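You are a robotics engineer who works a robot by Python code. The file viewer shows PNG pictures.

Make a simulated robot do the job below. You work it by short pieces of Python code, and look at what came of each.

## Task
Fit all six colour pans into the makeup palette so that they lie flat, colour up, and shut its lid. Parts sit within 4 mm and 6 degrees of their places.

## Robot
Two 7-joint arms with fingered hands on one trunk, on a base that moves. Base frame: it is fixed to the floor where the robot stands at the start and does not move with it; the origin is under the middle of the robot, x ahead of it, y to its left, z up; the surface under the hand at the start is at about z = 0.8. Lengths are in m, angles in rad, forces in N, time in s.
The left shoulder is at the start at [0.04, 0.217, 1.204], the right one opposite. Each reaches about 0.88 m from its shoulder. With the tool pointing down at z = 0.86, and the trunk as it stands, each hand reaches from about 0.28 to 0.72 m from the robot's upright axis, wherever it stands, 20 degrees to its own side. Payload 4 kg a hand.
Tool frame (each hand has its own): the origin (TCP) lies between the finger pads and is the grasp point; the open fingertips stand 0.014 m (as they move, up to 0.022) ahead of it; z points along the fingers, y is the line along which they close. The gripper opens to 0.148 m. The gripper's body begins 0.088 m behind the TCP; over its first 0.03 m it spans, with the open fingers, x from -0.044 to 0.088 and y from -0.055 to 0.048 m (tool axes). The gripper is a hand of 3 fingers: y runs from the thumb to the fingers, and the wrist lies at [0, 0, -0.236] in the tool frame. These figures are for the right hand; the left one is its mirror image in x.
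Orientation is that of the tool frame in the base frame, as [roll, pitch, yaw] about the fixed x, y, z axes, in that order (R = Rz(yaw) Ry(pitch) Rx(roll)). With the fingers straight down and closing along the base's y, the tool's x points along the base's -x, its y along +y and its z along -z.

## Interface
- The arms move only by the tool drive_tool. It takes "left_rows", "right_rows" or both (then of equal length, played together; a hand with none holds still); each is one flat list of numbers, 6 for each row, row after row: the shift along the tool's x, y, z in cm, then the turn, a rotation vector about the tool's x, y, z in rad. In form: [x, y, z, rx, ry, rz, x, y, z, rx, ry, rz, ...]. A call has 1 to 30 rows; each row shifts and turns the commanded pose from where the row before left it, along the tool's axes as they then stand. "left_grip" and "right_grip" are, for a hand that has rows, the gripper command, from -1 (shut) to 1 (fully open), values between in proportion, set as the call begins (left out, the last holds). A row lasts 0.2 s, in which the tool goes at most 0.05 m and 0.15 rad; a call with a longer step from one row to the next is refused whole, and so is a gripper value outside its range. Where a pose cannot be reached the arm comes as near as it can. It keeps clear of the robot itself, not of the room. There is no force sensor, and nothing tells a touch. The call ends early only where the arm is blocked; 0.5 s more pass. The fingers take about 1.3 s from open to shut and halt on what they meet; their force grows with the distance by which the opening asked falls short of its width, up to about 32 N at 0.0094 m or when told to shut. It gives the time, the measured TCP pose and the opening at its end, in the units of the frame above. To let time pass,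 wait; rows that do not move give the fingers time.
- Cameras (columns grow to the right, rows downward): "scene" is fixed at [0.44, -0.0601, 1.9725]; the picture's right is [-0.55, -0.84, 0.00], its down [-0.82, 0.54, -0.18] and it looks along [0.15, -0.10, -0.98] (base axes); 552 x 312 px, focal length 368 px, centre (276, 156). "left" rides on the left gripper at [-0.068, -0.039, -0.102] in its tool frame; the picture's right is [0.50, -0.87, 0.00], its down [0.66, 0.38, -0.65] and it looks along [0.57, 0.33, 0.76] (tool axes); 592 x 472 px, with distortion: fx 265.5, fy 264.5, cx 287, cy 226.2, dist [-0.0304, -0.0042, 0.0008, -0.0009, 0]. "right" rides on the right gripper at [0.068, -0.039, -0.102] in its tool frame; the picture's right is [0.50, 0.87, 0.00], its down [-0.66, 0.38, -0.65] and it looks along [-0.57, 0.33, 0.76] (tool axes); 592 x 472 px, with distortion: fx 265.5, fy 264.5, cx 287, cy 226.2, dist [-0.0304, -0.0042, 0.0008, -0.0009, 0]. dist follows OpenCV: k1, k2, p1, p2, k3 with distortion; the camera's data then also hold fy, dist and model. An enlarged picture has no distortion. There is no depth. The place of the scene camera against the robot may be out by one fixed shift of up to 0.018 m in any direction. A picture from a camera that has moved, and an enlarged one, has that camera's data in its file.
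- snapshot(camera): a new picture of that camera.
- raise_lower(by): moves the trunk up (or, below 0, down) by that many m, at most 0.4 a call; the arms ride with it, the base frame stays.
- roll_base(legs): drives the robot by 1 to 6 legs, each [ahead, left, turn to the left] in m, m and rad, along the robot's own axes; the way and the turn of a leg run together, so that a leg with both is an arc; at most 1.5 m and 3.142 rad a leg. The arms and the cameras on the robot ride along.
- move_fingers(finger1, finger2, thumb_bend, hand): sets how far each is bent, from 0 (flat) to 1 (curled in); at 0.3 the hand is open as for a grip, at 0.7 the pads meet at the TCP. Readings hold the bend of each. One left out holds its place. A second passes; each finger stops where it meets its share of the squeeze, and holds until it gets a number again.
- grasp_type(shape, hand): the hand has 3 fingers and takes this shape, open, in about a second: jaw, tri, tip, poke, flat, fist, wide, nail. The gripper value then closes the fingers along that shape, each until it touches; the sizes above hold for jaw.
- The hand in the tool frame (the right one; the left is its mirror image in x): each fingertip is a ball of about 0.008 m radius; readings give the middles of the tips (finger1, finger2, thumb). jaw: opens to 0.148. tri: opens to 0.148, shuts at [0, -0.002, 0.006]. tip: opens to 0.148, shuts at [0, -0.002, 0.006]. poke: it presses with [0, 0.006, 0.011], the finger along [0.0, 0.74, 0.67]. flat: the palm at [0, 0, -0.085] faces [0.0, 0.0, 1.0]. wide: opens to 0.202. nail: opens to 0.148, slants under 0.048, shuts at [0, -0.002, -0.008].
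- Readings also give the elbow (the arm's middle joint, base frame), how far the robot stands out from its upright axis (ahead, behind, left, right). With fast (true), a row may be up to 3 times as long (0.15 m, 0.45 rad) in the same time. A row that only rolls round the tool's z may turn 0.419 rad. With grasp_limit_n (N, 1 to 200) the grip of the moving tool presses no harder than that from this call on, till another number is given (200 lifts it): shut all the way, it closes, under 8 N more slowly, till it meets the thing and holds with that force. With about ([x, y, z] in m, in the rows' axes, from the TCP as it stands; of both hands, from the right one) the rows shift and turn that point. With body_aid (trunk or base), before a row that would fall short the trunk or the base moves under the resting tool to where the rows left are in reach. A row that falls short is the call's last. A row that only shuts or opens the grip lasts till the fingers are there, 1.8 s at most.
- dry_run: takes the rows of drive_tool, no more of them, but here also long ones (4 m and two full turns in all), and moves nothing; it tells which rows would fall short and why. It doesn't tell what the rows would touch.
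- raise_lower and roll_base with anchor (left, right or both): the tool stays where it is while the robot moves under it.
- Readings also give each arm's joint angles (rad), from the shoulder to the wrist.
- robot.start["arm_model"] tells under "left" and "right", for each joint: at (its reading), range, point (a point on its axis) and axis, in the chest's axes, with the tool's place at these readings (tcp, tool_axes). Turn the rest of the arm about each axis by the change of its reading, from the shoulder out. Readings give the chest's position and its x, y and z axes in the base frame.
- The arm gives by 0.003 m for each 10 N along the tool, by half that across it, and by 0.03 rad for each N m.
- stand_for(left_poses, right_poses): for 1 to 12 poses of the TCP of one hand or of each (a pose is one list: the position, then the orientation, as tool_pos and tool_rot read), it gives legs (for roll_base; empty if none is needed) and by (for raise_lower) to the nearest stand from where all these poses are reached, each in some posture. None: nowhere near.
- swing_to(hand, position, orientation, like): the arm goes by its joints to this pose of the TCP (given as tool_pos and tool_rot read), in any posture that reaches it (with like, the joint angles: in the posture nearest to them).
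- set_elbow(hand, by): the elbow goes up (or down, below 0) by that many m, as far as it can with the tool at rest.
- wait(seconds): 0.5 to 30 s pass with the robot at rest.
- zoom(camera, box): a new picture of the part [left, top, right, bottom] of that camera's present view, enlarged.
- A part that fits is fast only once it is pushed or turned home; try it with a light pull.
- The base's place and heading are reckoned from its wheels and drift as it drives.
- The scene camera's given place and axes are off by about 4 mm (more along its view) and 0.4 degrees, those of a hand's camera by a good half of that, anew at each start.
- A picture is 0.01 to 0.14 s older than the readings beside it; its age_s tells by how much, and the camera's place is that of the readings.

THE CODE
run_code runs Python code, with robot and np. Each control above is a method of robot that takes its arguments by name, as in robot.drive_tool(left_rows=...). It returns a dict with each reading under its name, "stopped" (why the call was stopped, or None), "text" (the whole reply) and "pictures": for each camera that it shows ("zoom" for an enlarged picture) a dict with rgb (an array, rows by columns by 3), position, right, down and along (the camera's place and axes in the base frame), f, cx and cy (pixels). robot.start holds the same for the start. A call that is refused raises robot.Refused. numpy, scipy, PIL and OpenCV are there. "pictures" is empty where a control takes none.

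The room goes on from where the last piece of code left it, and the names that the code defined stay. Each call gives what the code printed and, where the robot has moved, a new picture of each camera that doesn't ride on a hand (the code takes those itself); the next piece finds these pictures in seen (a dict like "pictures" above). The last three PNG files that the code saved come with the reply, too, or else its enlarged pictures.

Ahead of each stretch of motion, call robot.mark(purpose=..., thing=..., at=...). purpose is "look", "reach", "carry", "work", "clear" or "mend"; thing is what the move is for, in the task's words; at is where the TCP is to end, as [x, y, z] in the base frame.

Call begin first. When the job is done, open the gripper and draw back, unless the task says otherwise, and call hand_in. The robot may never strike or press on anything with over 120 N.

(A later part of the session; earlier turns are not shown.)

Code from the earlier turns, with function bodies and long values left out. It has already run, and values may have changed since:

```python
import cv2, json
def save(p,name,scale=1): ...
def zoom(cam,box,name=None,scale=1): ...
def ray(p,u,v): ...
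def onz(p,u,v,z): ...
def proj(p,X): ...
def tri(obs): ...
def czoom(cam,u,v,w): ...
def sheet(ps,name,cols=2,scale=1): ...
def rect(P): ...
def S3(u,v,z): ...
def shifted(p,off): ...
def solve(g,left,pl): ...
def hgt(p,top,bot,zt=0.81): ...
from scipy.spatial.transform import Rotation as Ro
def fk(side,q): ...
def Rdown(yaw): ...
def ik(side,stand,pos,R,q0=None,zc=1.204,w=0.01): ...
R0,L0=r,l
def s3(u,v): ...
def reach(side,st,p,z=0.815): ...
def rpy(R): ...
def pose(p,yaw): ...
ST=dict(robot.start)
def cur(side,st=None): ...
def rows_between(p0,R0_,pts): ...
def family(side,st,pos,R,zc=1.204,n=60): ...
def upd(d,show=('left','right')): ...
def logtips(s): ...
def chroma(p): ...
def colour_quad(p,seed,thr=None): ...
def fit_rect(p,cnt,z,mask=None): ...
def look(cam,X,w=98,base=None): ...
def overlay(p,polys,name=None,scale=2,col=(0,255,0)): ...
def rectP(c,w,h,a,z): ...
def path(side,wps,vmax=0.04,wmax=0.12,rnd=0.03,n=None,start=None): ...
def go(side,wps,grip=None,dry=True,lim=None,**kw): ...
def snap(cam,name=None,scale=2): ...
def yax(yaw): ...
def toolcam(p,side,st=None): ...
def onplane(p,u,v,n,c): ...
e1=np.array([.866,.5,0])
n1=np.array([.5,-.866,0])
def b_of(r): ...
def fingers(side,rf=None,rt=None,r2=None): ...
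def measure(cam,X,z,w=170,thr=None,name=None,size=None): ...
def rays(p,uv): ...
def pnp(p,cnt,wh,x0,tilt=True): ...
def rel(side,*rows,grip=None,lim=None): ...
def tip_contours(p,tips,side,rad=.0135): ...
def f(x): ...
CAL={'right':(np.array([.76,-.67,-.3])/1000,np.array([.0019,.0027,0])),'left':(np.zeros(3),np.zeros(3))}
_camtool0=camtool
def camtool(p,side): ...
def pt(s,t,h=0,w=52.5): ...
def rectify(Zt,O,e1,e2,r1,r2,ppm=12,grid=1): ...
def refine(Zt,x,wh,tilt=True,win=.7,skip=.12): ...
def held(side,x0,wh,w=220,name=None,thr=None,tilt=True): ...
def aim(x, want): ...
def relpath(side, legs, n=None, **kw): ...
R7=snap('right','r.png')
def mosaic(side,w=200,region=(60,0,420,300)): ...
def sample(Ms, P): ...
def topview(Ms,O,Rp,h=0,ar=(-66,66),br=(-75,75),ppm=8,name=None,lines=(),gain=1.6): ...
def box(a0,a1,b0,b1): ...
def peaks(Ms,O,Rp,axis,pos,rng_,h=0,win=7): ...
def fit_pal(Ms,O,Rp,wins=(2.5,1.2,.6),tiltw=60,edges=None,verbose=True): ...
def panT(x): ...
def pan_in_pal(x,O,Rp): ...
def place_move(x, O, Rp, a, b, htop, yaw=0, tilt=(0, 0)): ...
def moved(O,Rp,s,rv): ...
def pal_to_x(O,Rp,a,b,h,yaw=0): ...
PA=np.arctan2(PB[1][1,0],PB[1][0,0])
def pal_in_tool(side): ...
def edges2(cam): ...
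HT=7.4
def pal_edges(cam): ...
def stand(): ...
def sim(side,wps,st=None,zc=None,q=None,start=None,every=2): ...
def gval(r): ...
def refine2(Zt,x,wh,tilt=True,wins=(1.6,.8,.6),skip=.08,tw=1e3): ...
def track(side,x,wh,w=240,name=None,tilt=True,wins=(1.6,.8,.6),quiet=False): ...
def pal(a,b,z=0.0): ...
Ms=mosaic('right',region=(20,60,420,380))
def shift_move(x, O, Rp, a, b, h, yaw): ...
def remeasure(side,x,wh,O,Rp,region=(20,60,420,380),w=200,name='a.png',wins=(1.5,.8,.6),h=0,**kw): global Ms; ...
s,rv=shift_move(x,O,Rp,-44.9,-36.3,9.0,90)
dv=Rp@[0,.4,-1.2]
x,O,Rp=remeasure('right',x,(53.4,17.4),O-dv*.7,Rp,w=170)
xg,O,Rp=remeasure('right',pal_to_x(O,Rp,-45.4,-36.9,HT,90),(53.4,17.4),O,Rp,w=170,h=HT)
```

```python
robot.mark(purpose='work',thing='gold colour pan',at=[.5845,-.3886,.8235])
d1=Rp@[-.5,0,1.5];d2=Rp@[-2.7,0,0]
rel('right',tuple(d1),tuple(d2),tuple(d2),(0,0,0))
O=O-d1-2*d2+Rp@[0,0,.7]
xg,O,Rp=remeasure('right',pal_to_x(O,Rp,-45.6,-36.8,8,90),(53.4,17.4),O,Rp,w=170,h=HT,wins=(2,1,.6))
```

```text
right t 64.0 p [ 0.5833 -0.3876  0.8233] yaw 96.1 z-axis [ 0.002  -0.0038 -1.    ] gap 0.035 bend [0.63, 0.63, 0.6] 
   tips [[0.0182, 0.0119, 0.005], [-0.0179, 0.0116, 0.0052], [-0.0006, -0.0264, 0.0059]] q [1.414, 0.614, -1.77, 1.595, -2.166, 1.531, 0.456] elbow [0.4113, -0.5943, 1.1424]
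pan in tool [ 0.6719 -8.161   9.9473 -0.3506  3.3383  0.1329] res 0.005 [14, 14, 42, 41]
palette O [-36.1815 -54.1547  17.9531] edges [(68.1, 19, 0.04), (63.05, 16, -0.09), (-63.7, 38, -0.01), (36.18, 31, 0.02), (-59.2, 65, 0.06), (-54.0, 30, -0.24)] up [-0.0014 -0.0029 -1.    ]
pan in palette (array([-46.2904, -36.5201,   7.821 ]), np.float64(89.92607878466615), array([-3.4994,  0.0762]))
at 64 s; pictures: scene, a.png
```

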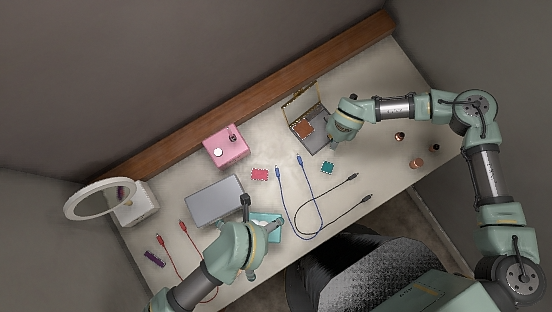

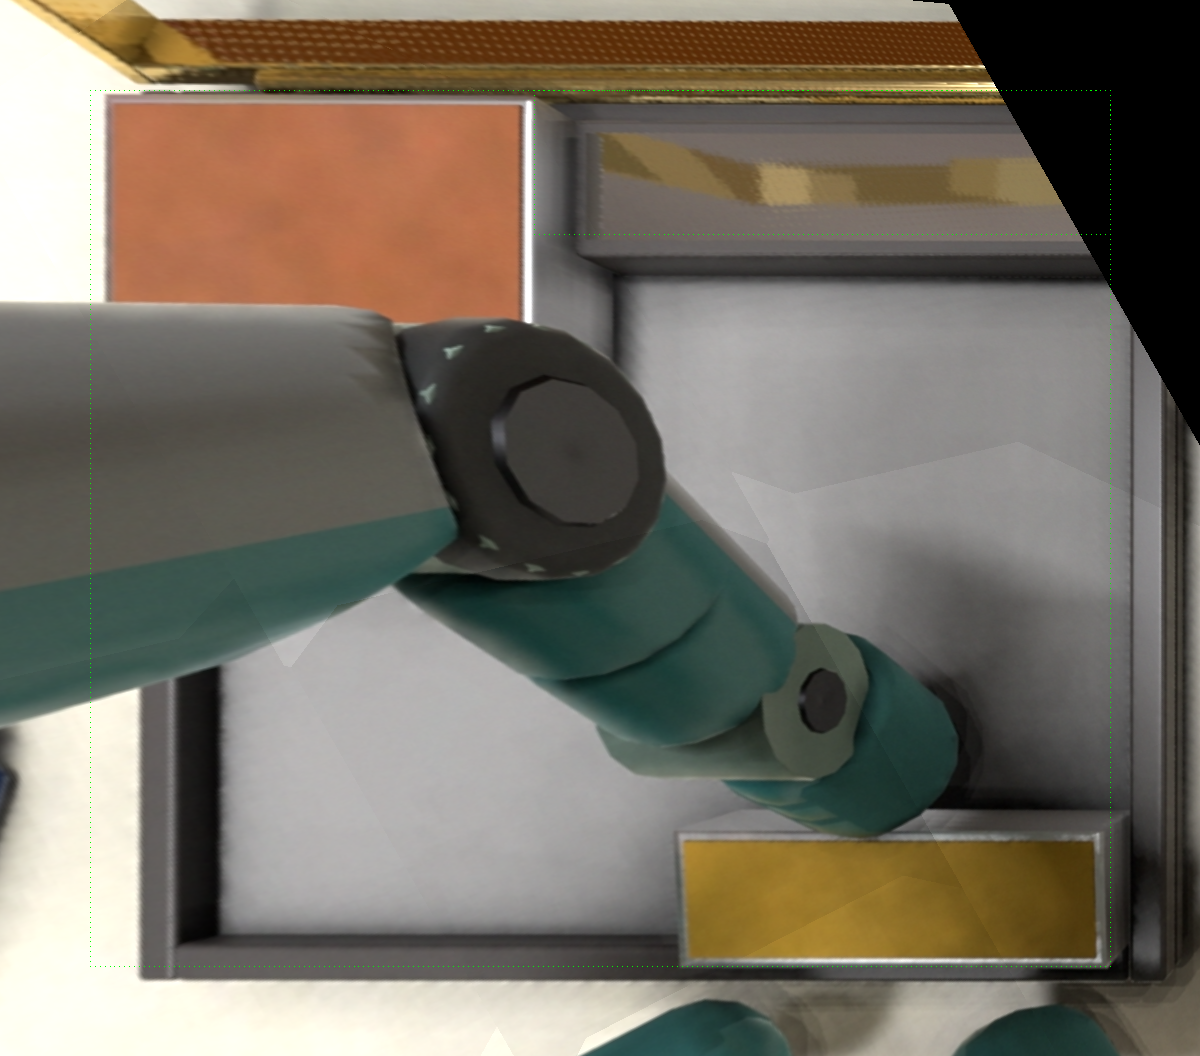

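```python
CAL['right']=(np.array([.76+2.5,-.67-2.2,-.3-3.2])/1000,np.array([.0019,.0027,0]))
PC=np.array([.6350,-.3480]);PZ_=.8082;ZT=4.4
Zs=zoom('scene',[170,110,330,240]);save(Zs,'a.png',2)
c,wh,a,Z,cnt=measure('scene',[.5989,-.102],.812,w=92)
c,wh,a,Z,cnt=measure('scene',[.4995,-.2957],.812,w=92)
c,wh,a,Z,cnt=measure('scene',[.5542,.3077],.812,w=92)
Zq=czoom('scene',312,128,92);save(Zq,'b.png',2)
cnt,m=colour_quad(Zq,proj(Zq,[.646,-.303,.815])[0]);print(fit_rect(Zq,cnt,.815),pal(.0275,.0353))
```

```text
centre [ 0.5989 -0.1015] size [49.2571 31.2935] angle 51.73 res 0.13
centre [ 0.4997 -0.2948] size [31.3495 31.4654] angle 38.21 res 0.15
centre [0.5545 0.3077] size [67.667  13.9791] angle 23.31 res 0.10
(array([ 0.6464, -0.3009]), array([49.2079, 49.279 ]), np.float64(5.913346951700694), np.float64(0.11028047060254664)) [ 0.6583 -0.3098  0.    ]
at 64 s; pictures: a.png, b.png
```

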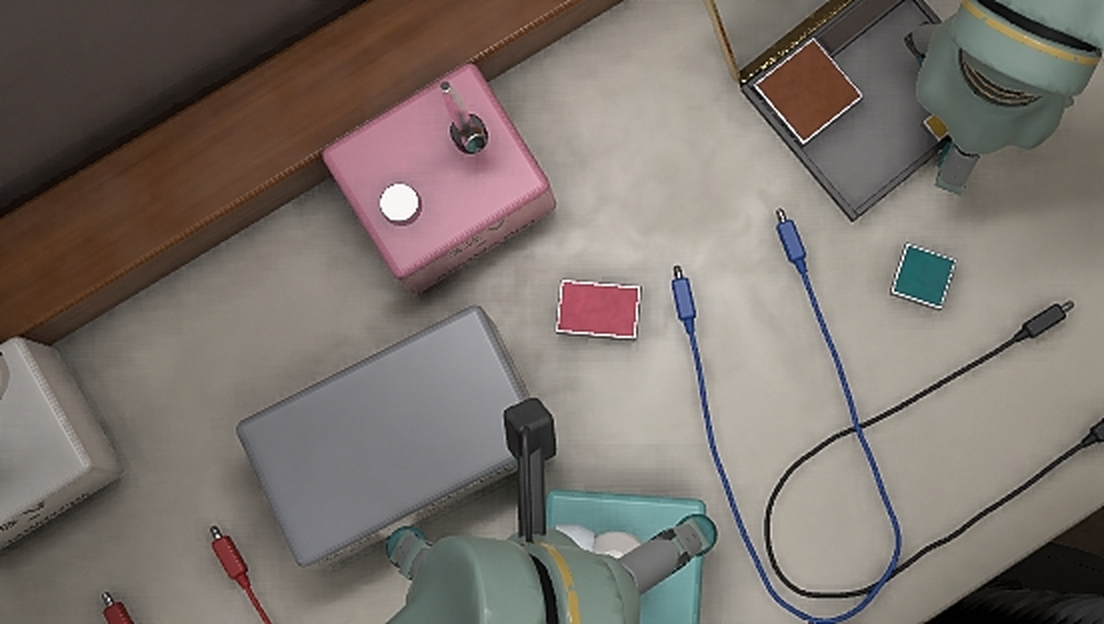

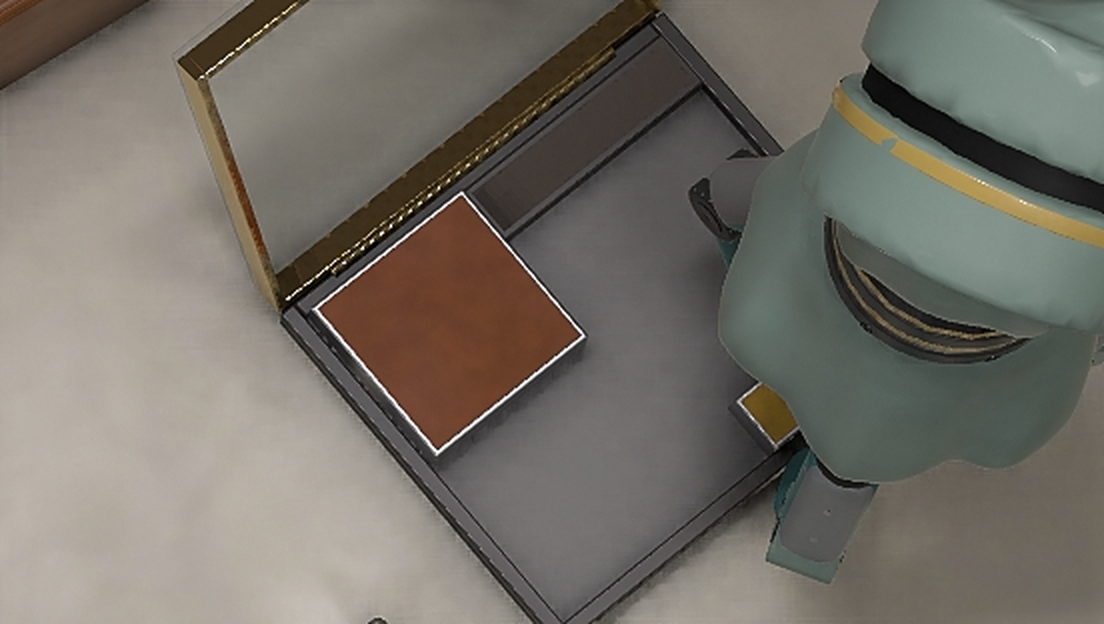

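```python
SO=np.array([.012,-.009,0])
def sz(u,v,z): return onz(Zs,u/2,v/2,z)+SO
gb=[sz(478,304,.865),sz(236,428,.865),sz(302,568,.865)];gb.append(gb[0]+gb[2]-gb[1]);print('grey',np.array(gb))
pb=[sz(552,188,.87),sz(405,280,.87),sz(322,154,.87),sz(473,62,.87)];print('pink box',np.array(pb))
print('plug',sz(678,266,.805),sz(688,330,.805),'airbrush',sz(470,135,.87),sz(446,87,.95))
print('teal base',sz(548,492,.87),sz(702,502,.87))
# heights by triangulation with the earlier hand picture
print(tri([(shifted(Zs,SO),478/2,304/2),(R7,1097/2,672/2)]))
Kc=np.array([.611,-.110])
def knuckles(t,yaw,rf,rt):
    R=Rdown(yaw);out=[]
    for e,r_ in (((.866,.5),rf),((-.866,.5),rf),((0,-1),rt)):
        k=np.interp(r_,[.016,.033,.061],[.048,.057,.064])
        out.append(np.array(t[:2])+(R@[e[0]*k,e[1]*k,0])[:2])
    return np.array(out)
def dpoly(p,P): return -cv2.pointPolygonTest(np.array([q[:2] for q in P],'float32')*1000,(float(p[0]*1000),float(p[1]*1000)),True)
for yaw in (51.7,231.7):
    y_=np.radians(yaw);t=Kc+yax(y_)*.018
    for k in knuckles(t,y_,.017,.05): print(yaw,k,'grey %.0f pink %.0f'%(dpoly(k,gb),dpoly(k,pb)))
```

```text
grey [[ 0.6477 -0.0468  0.865 ]
 [ 0.664   0.121   0.865 ]
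 [ 0.5679  0.1305  0.865 ]
 [ 0.5516 -0.0372  0.865 ]]
pink box [[ 0.6843 -0.1258  0.87  ]
 [ 0.685  -0.0164  0.87  ]
 [ 0.7834 -0.0146  0.87  ]
 [ 0.7823 -0.1276  0.87  ]]
plug [ 0.607  -0.1712  0.805 ] [ 0.5673 -0.1533  0.805 ] airbrush [ 0.7423 -0.1004  0.87  ] [ 0.754  -0.1017  0.95  ]
teal base [ 0.524  -0.0212  0.87  ] [ 0.4669 -0.0974  0.87  ]
(array([ 0.6156, -0.0447,  0.8678]), [0.0312337312904181, 0.031233731290418298])
51.7 [ 0.5518 -0.1168] grey 79 pink 133
51.7 [ 0.6039 -0.0508] grey 8 pink 81
51.7 [ 0.6449 -0.1368] grey 90 pink 41
231.7 [ 0.6702 -0.1032] grey 61 pink 14
231.7 [ 0.6181 -0.1692] grey 125 pink 79
231.7 [ 0.5771 -0.0832] grey 43 pink 108
at 64 s; pictures: none, as the robot has not moved
```

```python
C7=_camtool0(R7,'right')
for nm,(u,v),w in [('knuckle',(828,421),.011),('dip',(712,357),.009),('kn edge',(890,410),.011)]:
    X=onplane(C7,u/2,v/2,n1,w);print(nm,'r',X@e1,'z',X[2])
yU=np.radians(23.5+180);Uc=np.array([.5665,.2987])
print(stand(),ST['chest position'],ST['left_joint angles'])
F=family('left',stand(),[*Uc,.816],Rdown(yU),zc=1.2,n=70)
for q,e in sorted(F,key=lambda a:a[1][2]):
    if q[5]>0: print(np.round(q,2),np.round(e,3))
print('left wall', onz(L0,165,240,.8),onz(L0,1,106,.8))
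```

```text
knuckle r 0.04774328648353714 z -0.043320170019737196
dip r 0.03604069168657449 z -0.013273227592598608
kn edge r 0.05511139290000254 z -0.045673667613214716
(0.0622, -0.1916, -0.006) [0.0685, -0.1912, 1.1983] [1.784, 0.801, -1.433, 2.173, -2.021, 2.135, -0.904]
[0.7  0.34 0.46 1.26 1.91 2.72 0.23] [0.345 0.156 0.958]
[0.78 0.21 0.69 1.26 1.7  2.61 0.12] [0.371 0.118 0.967]
[ 0.63  0.66 -0.08  1.26  2.81  2.44  0.91] [0.3   0.246 0.985]
[ 0.63  0.66 -0.08  1.26  2.81  2.44  0.91] [0.3   0.246 0.985]
[0.88 0.12 0.9  1.26 1.58 2.43 0.1 ] [0.394 0.088 0.986]
[0.96 0.06 1.05 1.26 1.51 2.28 0.1 ] [0.411 0.071 1.006]
[1.   0.04 1.13 1.26 1.48 2.2  0.11] [0.418 0.064 1.017]
[1.04 0.03 1.19 1.26 1.46 2.15 0.12] [0.424 0.06  1.026]
[ 0.74  0.89 -0.57  1.26 -2.81  2.06  1.38] [0.287 0.298 1.039]
[ 0.74  0.89 -0.57  1.26 -2.81  2.06  1.38] [0.287 0.298 1.039]
[ 0.79  0.93 -0.69  1.26 -2.7   1.98  1.45] [0.287 0.305 1.053]
[ 0.79  0.94 -0.71  1.26 -2.68  1.97  1.46] [0.287 0.306 1.054]
[ 1.18 -0.01  1.45  1.26  1.36  1.89  0.16] [0.444 0.048 1.067]
[ 0.85  0.97 -0.83  1.26 -2.58  1.89  1.52] [0.288 0.312 1.067]
[ 1.19 -0.01  1.46  1.26  1.36  1.88  0.16] [0.445 0.047 1.069]
[ 0.95  1.01 -1.03  1.26 -2.42  1.78  1.61] [0.29  0.319 1.088]
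[ 0.99  1.02 -1.1   1.26 -2.37  1.74  1.63] [0.291 0.321 1.095]
[ 0.99  1.02 -1.11  1.26 -2.37  1.73  1.64] [0.291 0.321 1.095]
[ 1.29 -0.01  1.63  1.26  1.29  1.71  0.2 ] [0.455 0.047 1.099]
[ 1.04  1.04 -1.19  1.26 -2.31  1.69  1.66] [0.293 0.323 1.103]
[ 1.07  1.04 -1.25  1.26 -2.27  1.66  1.68] [0.294 0.324 1.108]
[ 1.38 -0.    1.78  1.26  1.23  1.57  0.24] [0.462 0.05  1.125]
[ 1.35  1.05 -1.73  1.26 -1.98  1.43  1.79] [0.307 0.326 1.151]
[ 1.43  1.04 -1.87  1.26 -1.89  1.36  1.81] [0.311 0.324 1.163]
[1.59 0.09 2.17 1.26 1.01 1.19 0.39] [0.466 0.08  1.193]
[ 1.69  0.95 -2.37  1.26 -1.53  1.1   1.85] [0.335 0.309 1.207]
[ 1.75  0.91 -2.52  1.26 -1.41  1.02  1.84] [0.343 0.301 1.22 ]
[1.73 0.22 2.47 1.26 0.73 0.92 0.6 ] [0.456 0.12  1.236]
[1.75 0.24 2.52 1.26 0.67 0.88 0.65] [0.453 0.127 1.241]
[1.75 0.24 2.52 1.26 0.67 0.88 0.65] [0.453 0.127 1.241]
[1.75 0.24 2.52 1.26 0.67 0.88 0.65] [0.453 0.127 1.241]
left wall [0.3307 0.3509 0.8   ] [0.6333 0.3586 0.8   ]
at 64 s; pictures: none, as the robot has not moved
```

```python
stL=(.06,-.23,-.33)
F=family('left',stL,[*Uc,.816],Rdown(yU),zc=1.2,n=60)
for q,e in sorted(F,key=lambda a:a[1][2]):
    if q[5]>0 and q[2]<-1: print(np.round(q,2),np.round(e,3))
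q0=ik('left',stL,[*Uc,.816],Rdown(yU),np.array([1.9,1.2,-2.3,1.35,-1.7,1.1,1.6]),1.2)[0]
tU=pal(0,-.056,.82)
print('carry')
q1=sim('left',[([*Uc,.92],Rdown(yU)),([.6,-.2,.92],Rdown(np.pi+.2)),([*tU[:2],.87],Rdown(np.pi+PA)),(tU,Rdown(np.pi+PA))],st=stL,zc=1.2,q=q0,start=(np.r_[Uc,.816],Rdown(yU)),every=3)
```

```text
[ 0.53  1.54 -1.02  1.35 -1.84  1.29  1.73] [0.317 0.296 1.177]
[ 0.89  1.55 -1.39  1.35 -1.82  1.27  1.73] [0.318 0.295 1.18 ]
[ 1.    1.55 -1.5   1.35 -1.82  1.27  1.74] [0.319 0.295 1.181]
[ 1.23  1.55 -1.75  1.35 -1.81  1.26  1.74] [0.319 0.295 1.182]
[ 1.32  1.54 -1.84  1.35 -1.8   1.25  1.74] [0.32  0.295 1.183]
[ 1.87  1.53 -2.42  1.35 -1.76  1.22  1.75] [0.323 0.294 1.189]
[ 1.96  1.53 -2.52  1.35 -1.75  1.21  1.75] [0.324 0.293 1.19 ]
carry
[0.566 0.299 0.836] elbow [0.312 0.298 1.187] [ 1.88  1.57 -2.34  1.38 -1.86  1.34  1.72] 0.0
[0.569 0.265 0.92 ] elbow [0.294 0.306 1.187] [ 1.99  1.64 -2.1   1.55 -2.14  1.76  1.68] 0.0
[0.577 0.147 0.92 ] elbow [0.339 0.286 1.206] [ 1.95  1.49 -2.13  1.81 -2.09  1.67  2.05] 0.0
[0.585 0.029 0.92 ] elbow [0.41  0.236 1.226] [ 1.85  1.24 -2.08  1.92 -2.03  1.57  2.39] 0.0
[ 0.593 -0.089  0.92 ] elbow [0.479 0.154 1.233] [ 1.76  0.95 -2.    1.9  -1.99  1.53  2.62] 0.0
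[ 0.602 -0.207  0.917] elbow [0.523 0.05  1.23 ] [ 1.7   0.65 -1.93  1.73 -1.96  1.53  2.71] 0.0
[ 0.624 -0.32   0.891] elbow [ 0.534 -0.067  1.204] [ 1.6   0.33 -1.89  1.36 -1.91  1.52  2.62] 0.0
[ 0.641 -0.404  0.84 ] elbow [ 0.507 -0.172  1.156] [ 1.47  0.03 -1.89  0.86 -1.87  1.5   2.4 ] 0.0
[ 0.641 -0.404  0.82 ] elbow [ 0.503 -0.177  1.142] [ 1.43  0.02 -1.89  0.82 -1.87  1.47  2.39] 0.0
at 64 s; pictures: none, as the robot has not moved
```

```python
def go2(lw,rw,lgrip=None,rgrip=None,**kw):
    n=max(len(path('left',lw,**kw)[1]),len(path('right',rw,**kw)[1]))
    a=dict(left_rows=path('left',lw,n=n,**kw)[0],right_rows=path('right',rw,n=n,**kw)[0])
    t=robot.dry_run(**a)['text']
    if 'every row is in reach' not in t: print('DRY:',t);return None
    if lgrip is not None: a['left_grip']=lgrip
    if rgrip is not None: a['right_grip']=rgrip
    return upd(robot.drive_tool(**a))
robot.mark(purpose='clear',thing='gold colour pan',at=[.583,-.388,.823])
fingers('right',rf=.0165,rt=.051)
xg=track('right',xg+[2.5,-2.2,-3.2,0,-3,0],(53.4,17.4),w=170);O=O+[2.5,-2.2,-3.2]
Ms=mosaic('right',region=(20,60,420,380));O,Rp=fit_pal(Ms,O,Rp,wins=(1,.6));print(pan_in_pal(xg,O,Rp))
yK=np.radians(51.7);RK=Rdown(yK)
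tK=Kc-(RK@[-.008,-.020,0])[:2];print(tK)
lw=[([.60,.12,1.03],Rdown(np.radians(100)))]
sim('left',lw,every=4)
p,R=cur('right')
rw=[(p+[0,0,.04],R),([.585,-.22,.89],Rdown(np.radians(65))),([*tK,.89],RK)]
sim('right',rw,every=4);
```

```text
right t 65.5 p [ 0.5832 -0.3877  0.8232] yaw 96.1 z-axis [-0.0002 -0.004  -1.    ] gap 0.0431 bend [0.65, 0.65, 0.49] 
   tips [[0.0154, 0.0096, 0.0056], [-0.0144, 0.0087, 0.0056], [-0.0006, -0.0474, 0.0064]] q [1.414, 0.614, -1.77, 1.595, -2.166, 1.531, 0.456] elbow [0.4085, -0.5989, 1.1442]
pan in tool [  3.0799 -10.9479   7.2425  -0.313   -0.2265   0.0679] res 0.001 [14, 14, 42, 42]
palette O [-33.7536 -56.5087  14.6451] edges [(68.1, 27, 0.04), (63.05, 23, -0.08), (-63.7, 38, 0.0), (36.18, 30, 0.0), (-59.2, 50, 0.06), (-54.0, 30, -0.24)] up [-0.0016 -0.0031 -1.    ]
(array([-45.8728, -36.4839,   7.2043]), np.float64(89.86037234575274), array([ 0.0504, -0.0235]))
[ 0.5903 -0.1039]
[0.458 0.005 1.071] elbow [0.373 0.266 1.258] [ 1.77  0.81 -1.45  2.13 -2.04  2.13 -0.89] 0.0
[0.497 0.036 1.06 ] elbow [0.365 0.277 1.244] [ 1.73  0.85 -1.46  2.   -2.13  2.16 -0.63] 0.0
[0.536 0.068 1.048] elbow [0.363 0.281 1.231] [ 1.68  0.86 -1.45  1.84 -2.21  2.18 -0.35] 0.0
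[0.575 0.1   1.037] elbow [0.367 0.279 1.219] [ 1.63  0.85 -1.43  1.66 -2.29  2.19 -0.07] 0.0
[0.6  0.12 1.03] elbow [0.373 0.273 1.212] [ 1.6   0.83 -1.4   1.53 -2.33  2.2   0.1 ] 0.0
[ 0.583 -0.388  0.842] elbow [ 0.413 -0.595  1.154] [ 1.44  0.61 -1.77  1.59 -2.14  1.56  0.43] 0.0
[ 0.584 -0.268  0.882] elbow [ 0.451 -0.51   1.161] [ 1.47  0.36 -1.68  1.53 -2.18  1.71  0.93] 0.0
[ 0.589 -0.123  0.89 ] elbow [ 0.463 -0.37   1.154] [ 1.44 -0.03 -1.62  1.17 -2.22  1.79  1.28] 0.0
[ 0.59  -0.104  0.89 ] elbow [ 0.46  -0.349  1.153] [ 1.44 -0.09 -1.62  1.1  -2.22  1.79  1.3 ] 0.0
at 65 s; pictures: scene, 384_zoom.png, 385_zoom.png, 386_zoom.png
```

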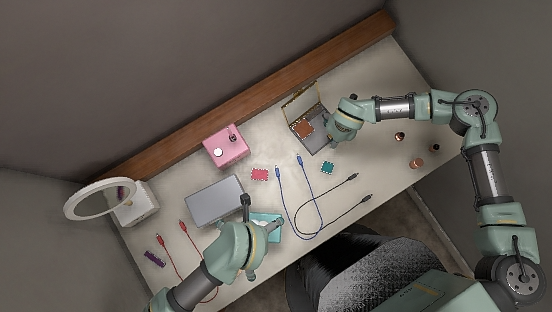

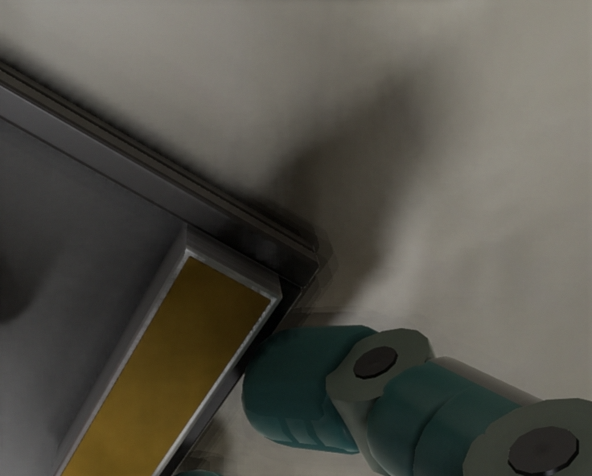

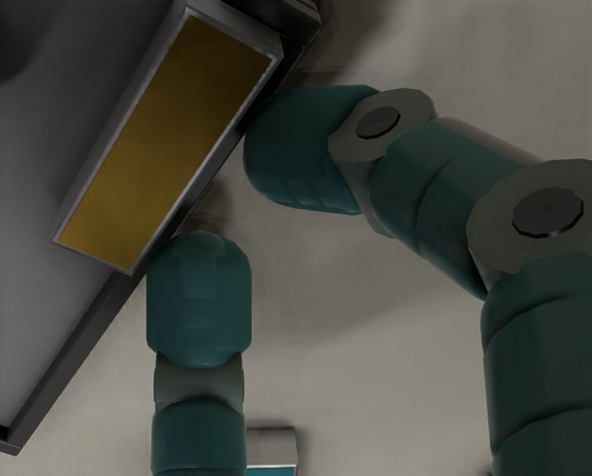

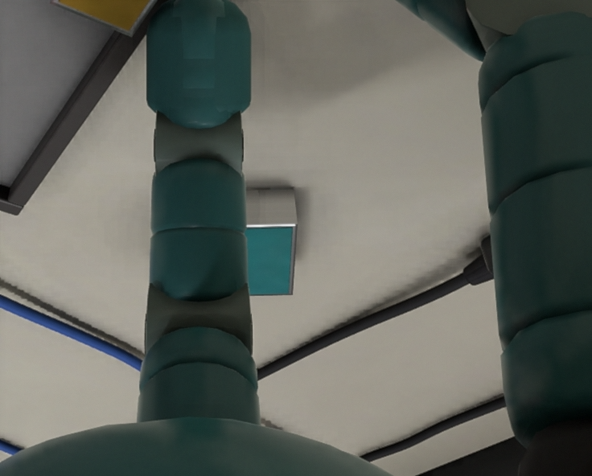

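```python
robot.mark(purpose='reach',thing='pink colour pan',at=[*tK,.885])
lw=[([.56,.04,1.05],Rdown(np.radians(55))),([.607,.115,1.03],Rdown(np.radians(115)))]
p,R=cur('right')
rw=[(p+[0,0,.04],R),([.585,-.22,.885],Rdown(np.radians(65))),([*tK,.885],RK)]
go2(lw,rw,lgrip=gval(.0285),vmax=.035,wmax=.135,rnd=.025)
print(ST['stands out'])
RK1=snap('right','r.png');LK1=snap('left','l.png')
```

```text
left t 70.0 p [0.6046 0.1144 1.0317] yaw 114.9 z-axis [ 0.0006  0.0025 -1.    ] gap 0.0409 bend [0.59, 0.59, 0.59] 
   tips [[-0.024, 0.0137, 0.007], [0.0237, 0.015, 0.0055], [0.0003, -0.0279, 0.0061]] q [1.592, 0.819, -1.363, 1.541, -2.377, 2.246, 0.358] elbow [0.3751, 0.2714, 1.2084]
right t 70.0 p [ 0.5911 -0.1036  0.8864] yaw 51.6 z-axis [ 0.0011  0.0004 -1.    ] gap 0.0478 bend [0.65, 0.65, 0.46] 
   tips [[0.0154, 0.0096, 0.0056], [-0.0144, 0.0087, 0.0056], [-0.0003, -0.0522, 0.0072]] q [1.449, -0.065, -1.618, 1.157, -2.225, 1.785, 1.337] elbow [0.4627, -0.3584, 1.1539]
[0.607, 0.276, 0.539, 0.276]
at 70 s; pictures: scene, r.png, l.png
```

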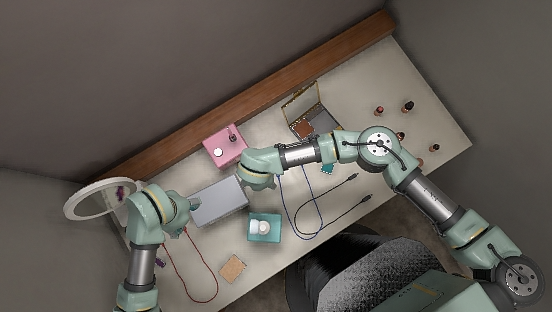

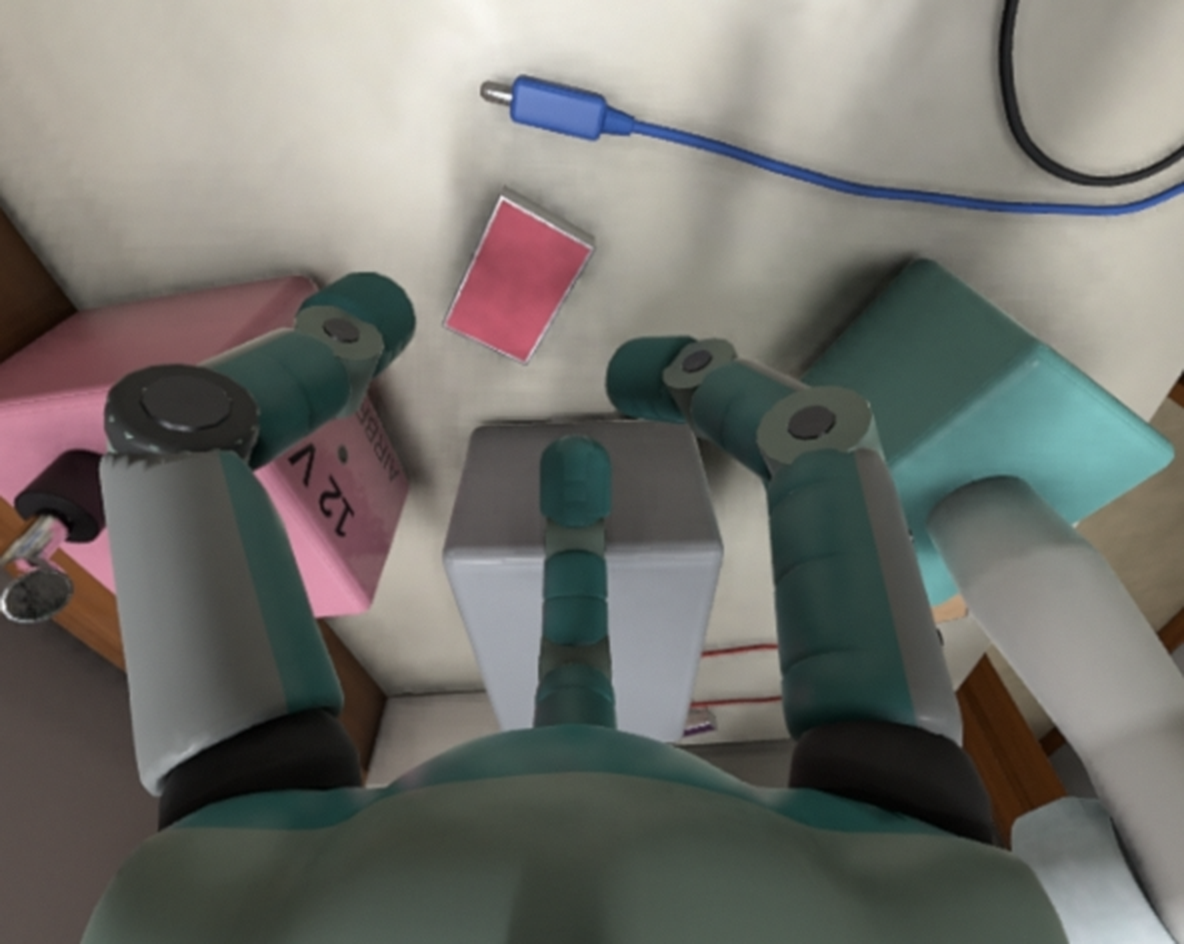

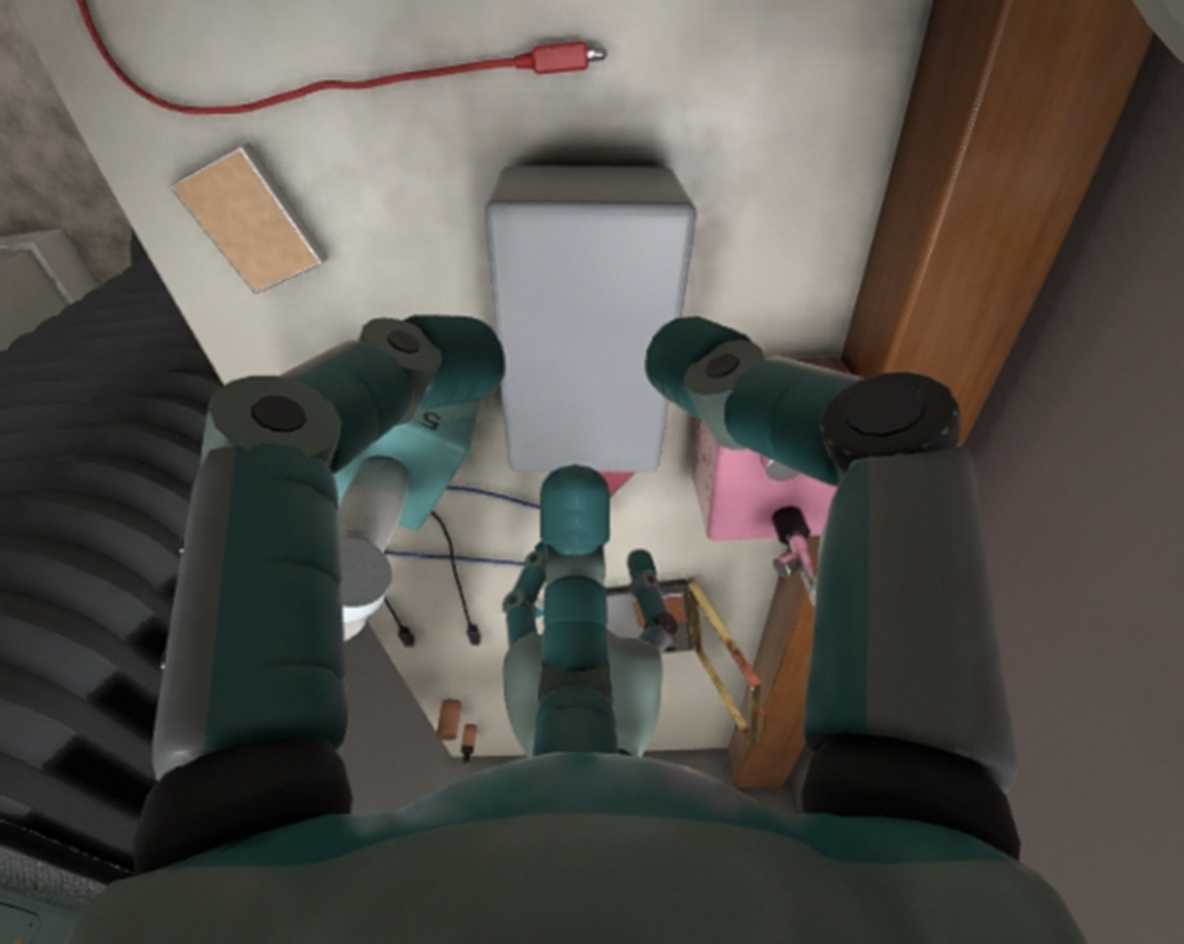

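```python
def find(side,u,v,wh,z,yaw=0,w=130,name='a.png',tilt=False):
    Z=czoom(side,u,v,w);C=camtool(Z,side);cnt,m=colour_quad(Z,(296,238))
    o,d_=ray(C,296,238);X0=(o+d_*(z/1000-o[2])/d_[2])*1000
    x,res=pnp(C,cnt,np.array(wh)-2.9,[*X0,np.radians(yaw),0,0],False)
    return track(side,x,wh,w=w,name=name,tilt=tilt)
x=find('right',260,140,(53.4,35.4),76)
C=camtool(RK1,'right')
zt=(x[2]+11)/1000
def onzt(C,u,v,z):
    o,d_=ray(C,u,v);return o+d_*(z-o[2])/d_[2]
A_=onzt(C,478/2,426/2,zt);B_=onzt(C,690/2,423/2,zt);print(A_,B_)
e=(B_-A_)/np.linalg.norm(B_-A_);nrm=np.array([-e[1],e[0],0]);nrm*=np.sign(nrm@A_)
print('box top edge',onplane(C,500/2,550/2,nrm,nrm@A_), 'height',zt-onplane(C,500/2,550/2,nrm,nrm@A_)[2])
for want in [(-8,-20),(-5,-20),(0,-20)]:
    s,da=aim(x,(*want,ZT+.8,0))
    kn=s[:2]/1000+np.array([-.866,.5])*.0455
    print(want,s,da,'knuckle centre to face',(nrm@A_-nrm[:2]@kn)*1000)
```

```text
pan in tool [ -7.2503 -20.974   75.2078  -0.5745   0.       0.1546] res 0.017 [27, 27, 42, 42]
[-0.0798 -0.0054  0.0862] [-0.0299  0.0775  0.0862]
box top edge [-0.0707  0.0098  0.0141] height 0.07207804114138035
(-8, -20) [ 0.9498 -1.0552 70.0078] -0.5745013659975658 knuckle centre to face 21.45470291269072
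(-5, -20) [-2.05   -1.0251 70.0078] -0.5745013659975658 knuckle centre to face 18.869298351540927
(0, -20) [-7.0498 -0.975  70.0078] -0.5745013659975658 knuckle centre to face 14.560290749624617
at 70 s; pictures: a.png
```

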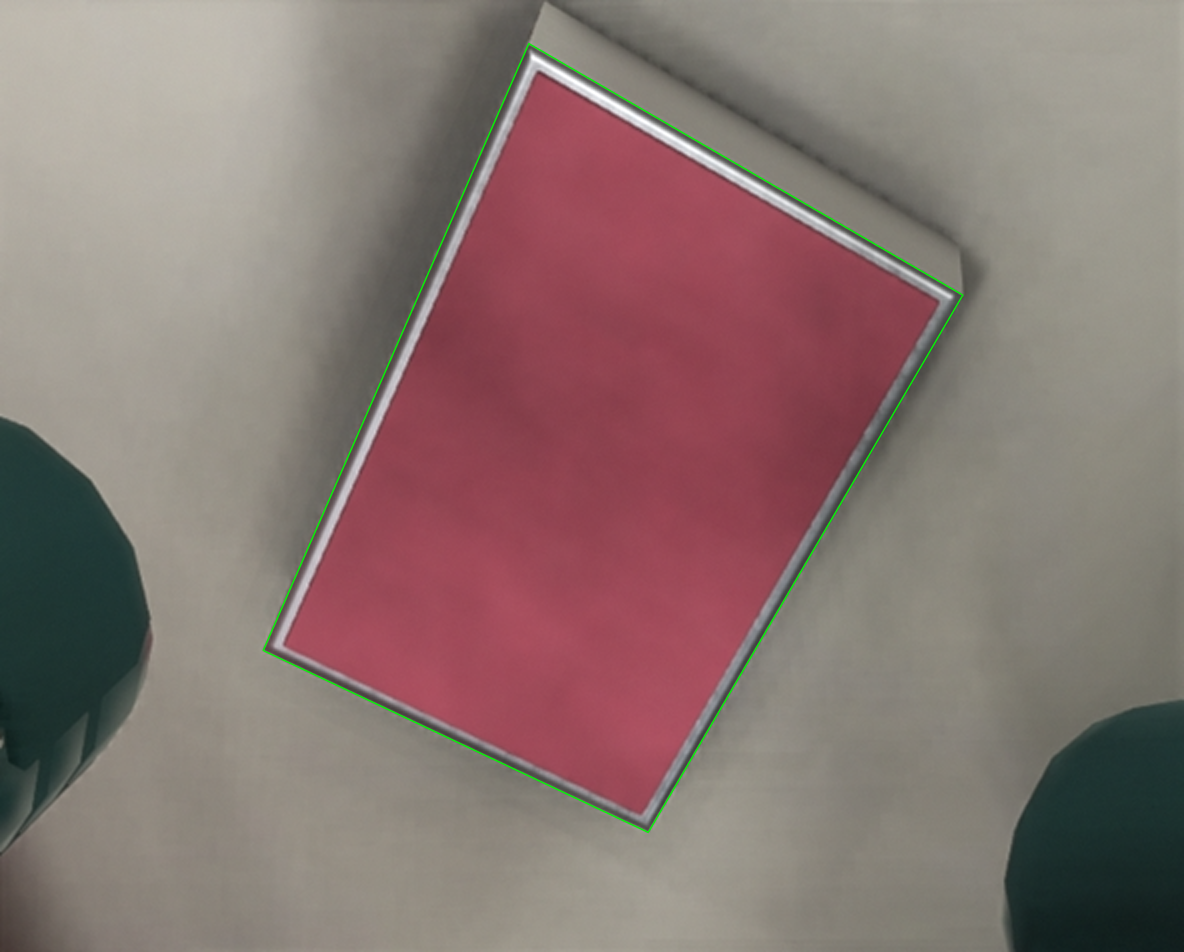

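```python
s,da=aim(x,(-4,-20,5.0,0))
robot.mark(purpose='reach',thing='pink colour pan',at=[.593,-.101,.816])
relpath('right',[((s[0],s[1],s[2]-25),da),(s,da)],vmax=.02,rnd=.01)
x=track('right',(-4,-20,5.5,0),(53.4,35.4),w=200,name='a.png',tilt=False,wins=(3,1,.6))
```

```text
right t 71.6 p [ 0.5919 -0.1022  0.8151] yaw 52.1 z-axis [-0.0005  0.0004 -1.    ] gap 0.0478 bend [0.65, 0.65, 0.46] 
   tips [[0.0154, 0.0096, 0.0056], [-0.0144, 0.0087, 0.0056], [-0.0003, -0.0522, 0.0072]] q [1.326, -0.106, -1.655, 1.028, -2.258, 1.67, 1.311] elbow [0.4498, -0.3431, 1.1088]
pan in tool [ -3.5749 -19.9659   4.5066  -0.0333   0.0001   0.0004] res 0.018 [27, 8, 42, 42]
at 72 s; pictures: scene, a.png
```

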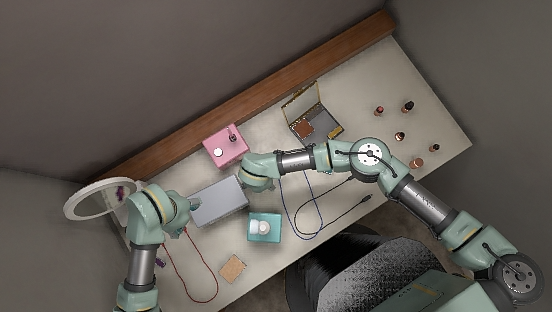

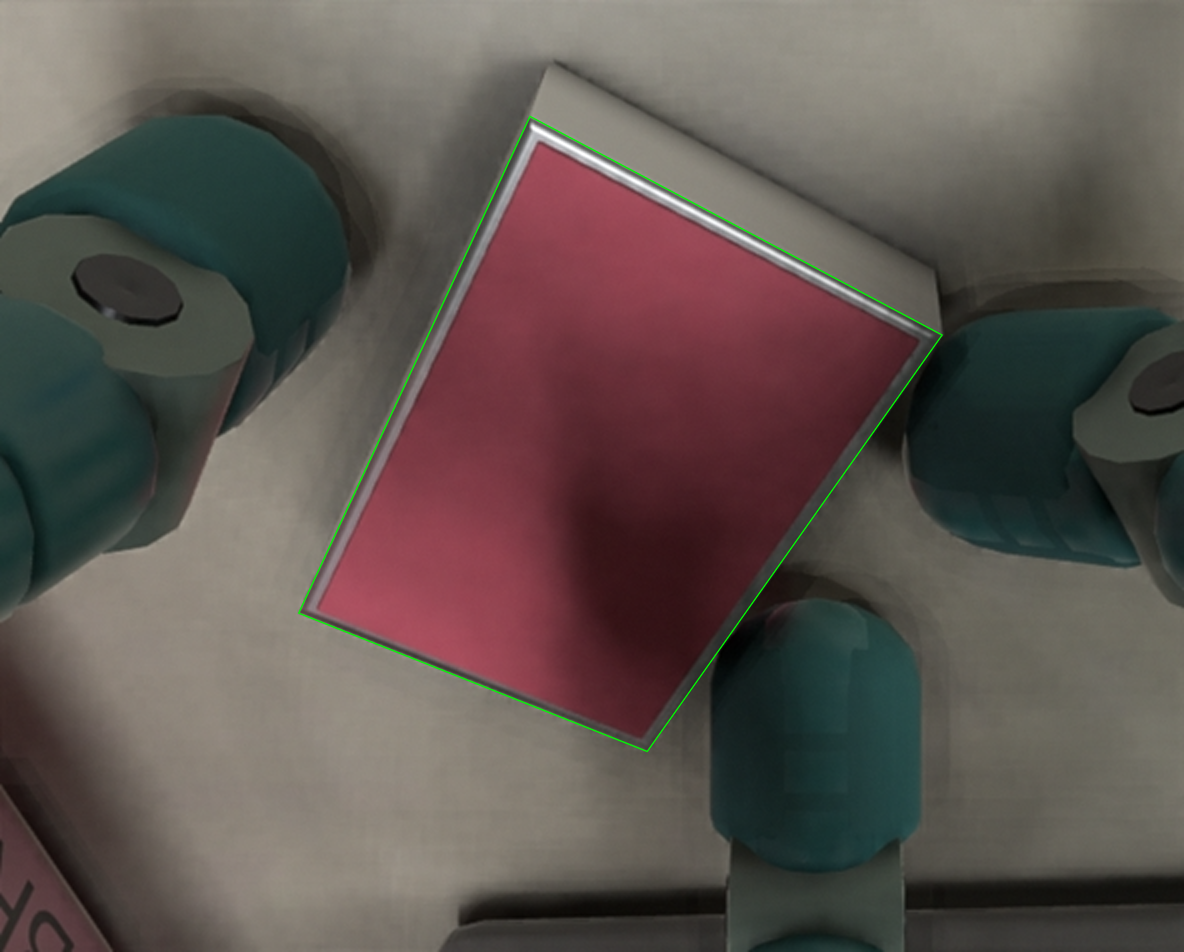

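```python
rel('right',(0,0,-1.2),(0,0,0),(0,0,0))
x=track('right',x+[0,0,1,0,0,0],(53.4,35.4),w=200,tilt=False)
if x[2]>5.1:
    fingers('right',rt=.0365)
    x=track('right',x+[0,4.5,0,0,0,0],(53.4,35.4),w=200,name='a.png',wins=(3,1,.6))
```

```text
right t 72.2 p [ 0.5929 -0.1028  0.8166] yaw 52.1 z-axis [-0.002   0.0016 -1.    ] gap 0.0478 bend [0.65, 0.65, 0.46] 
   tips [[0.0154, 0.0096, 0.0056], [-0.0144, 0.0087, 0.0056], [-0.0003, -0.0522, 0.0072]] q [1.328, -0.103, -1.653, 1.031, -2.257, 1.672, 1.311] elbow [0.4501, -0.3429, 1.1089]
pan in tool [ -3.7865 -19.5375   5.6706  -0.0582   0.0001   0.0006] res 0.019 [27, 7, 42, 42]
right t 73.7 p [ 0.5931 -0.103   0.8171] yaw 52.1 z-axis [-0.0005  0.0004 -1.    ] gap 0.0353 bend [0.65, 0.65, 0.54] 
   tips [[0.0154, 0.0096, 0.0056], [-0.0144, 0.0087, 0.0056], [0.0003, -0.0388, 0.0071]] q [1.33, -0.103, -1.655, 1.031, -2.258, 1.674, 1.311] elbow [0.4501, -0.3429, 1.1089]
pan in tool [ -3.7492 -15.3624   6.1442   0.2818   0.1187   0.1966] res 0.019 [27, 11, 26, 40]
at 74 s; pictures: scene, a.png
```

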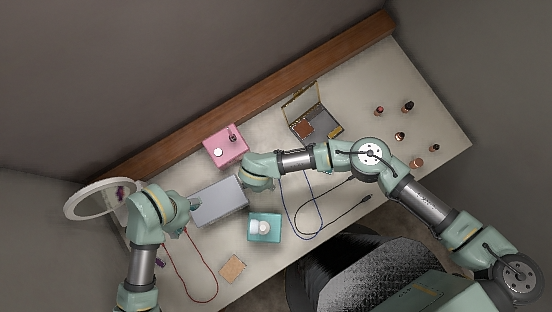

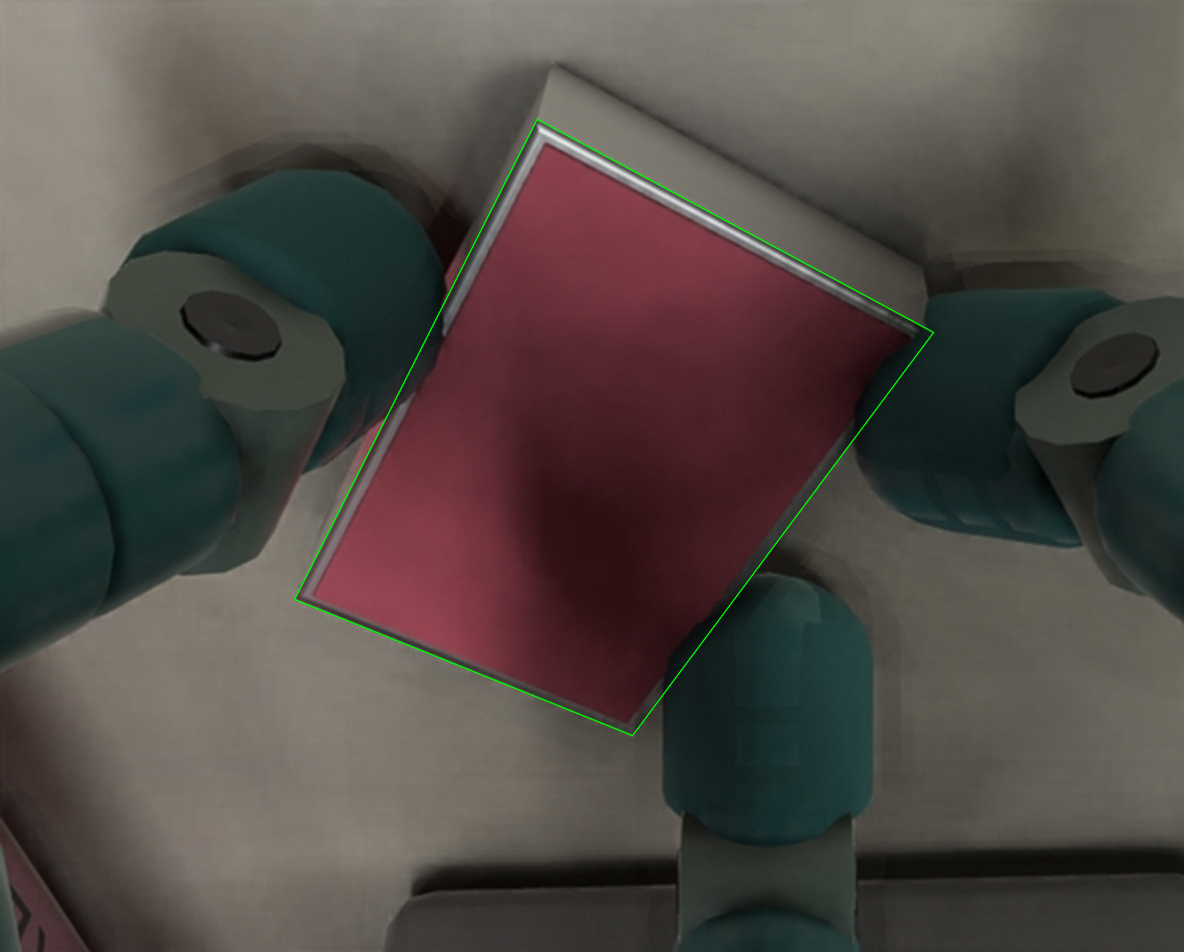

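```python
robot.mark(purpose='carry',thing='pink colour pan',at=[.635,-.37,.84])
rel('right',(0,0,-5),(1,0,-10))
x=track('right',x,(53.4,35.4),w=200,name='a.png')
```

```text
right t 74.8 p [ 0.5917 -0.1035  0.8315] yaw 52.1 z-axis [-0.002   0.0016 -1.    ] gap 0.0352 bend [0.64, 0.65, 0.54] 
   tips [[0.0149, 0.0092, 0.0068], [-0.0161, 0.0083, 0.0074], [0.0003, -0.0388, 0.0071]] q [1.356, -0.093, -1.649, 1.066, -2.248, 1.696, 1.319] elbow [0.4534, -0.3444, 1.1179]
pan in tool [ -3.5139 -15.4852   6.6006  -0.3168   0.8303   0.109 ] res 0.020 [27, 8, 27, 39]
at 75 s; pictures: scene, a.png
```

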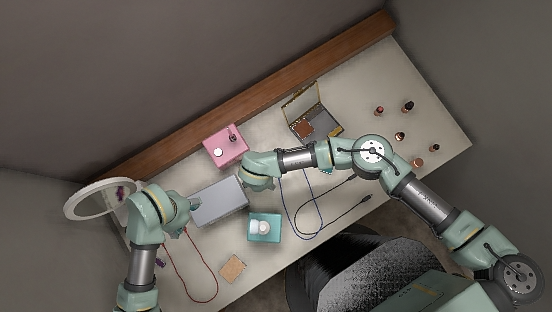

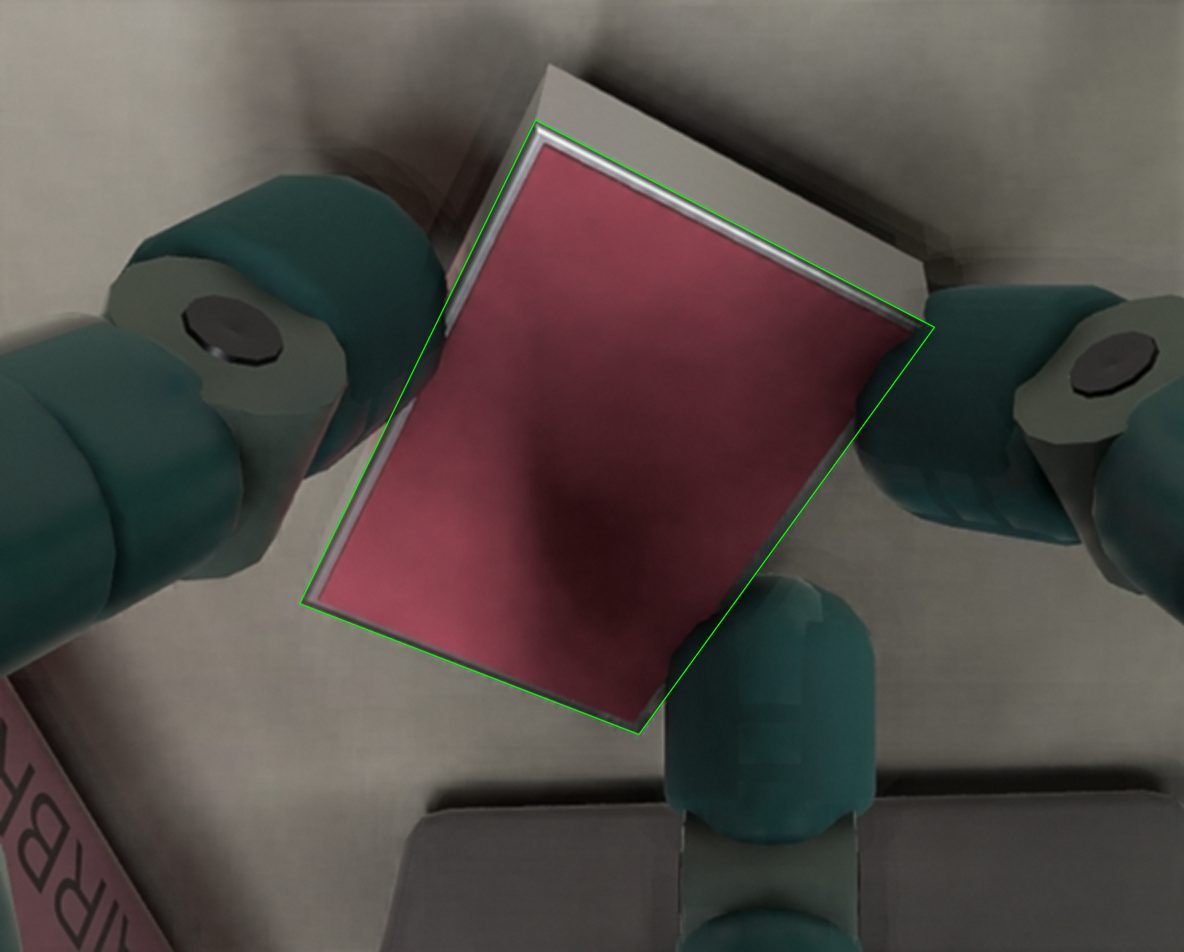

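```python
tg=pal(.002,-.0235,.838);RT=Rdown(PA+np.pi/2)
go('right',[([.588,-.135,.848],Rdown(np.radians(54))),([.605,-.30,.848],Rdown(np.radians(88))),([*tg[:2],.845],RT),(tg,RT)],vmax=.032,rnd=.025)
O,Rp=pal_in_tool('right')
x,O,Rp=remeasure('right',x,(53.4,35.4),O,Rp,wins=(2.5,1.2,.6),region=(100,0,520,320),h=HT)
snap('right','r.png');
```

```text
right t 77.2 p [ 0.6415 -0.3699  0.8388] yaw 96.6 z-axis [-0.0009  0.0029 -1.    ] gap 0.0351 bend [0.64, 0.65, 0.54] 
   tips [[0.0158, 0.0085, 0.0069], [-0.0161, 0.0083, 0.0074], [0.0003, -0.0388, 0.0071]] q [1.459, 0.476, -1.777, 1.309, -2.054, 1.538, 0.279] elbow [0.4353, -0.5533, 1.1527]
pan in tool [ -3.6243 -15.5406   6.7367  -0.4279   0.6698   0.156 ] res 0.019 [27, 15, 26, 39]
palette O [-23.174    3.7403  30.0466] edges [(68.1, 17, -0.01), (63.05, 15, 0.01), (-63.7, 35, -0.03), (-59.2, 34, 0.05), (-54.0, 27, -0.2)] up [-0.003   0.0027 -1.    ]
pan in palette (array([ 19.4052, -19.5576,  23.1998]), np.float64(90.60834385285793), array([-0.5155, -0.0155]))
at 77 s; pictures: scene, a.png, r.png
```

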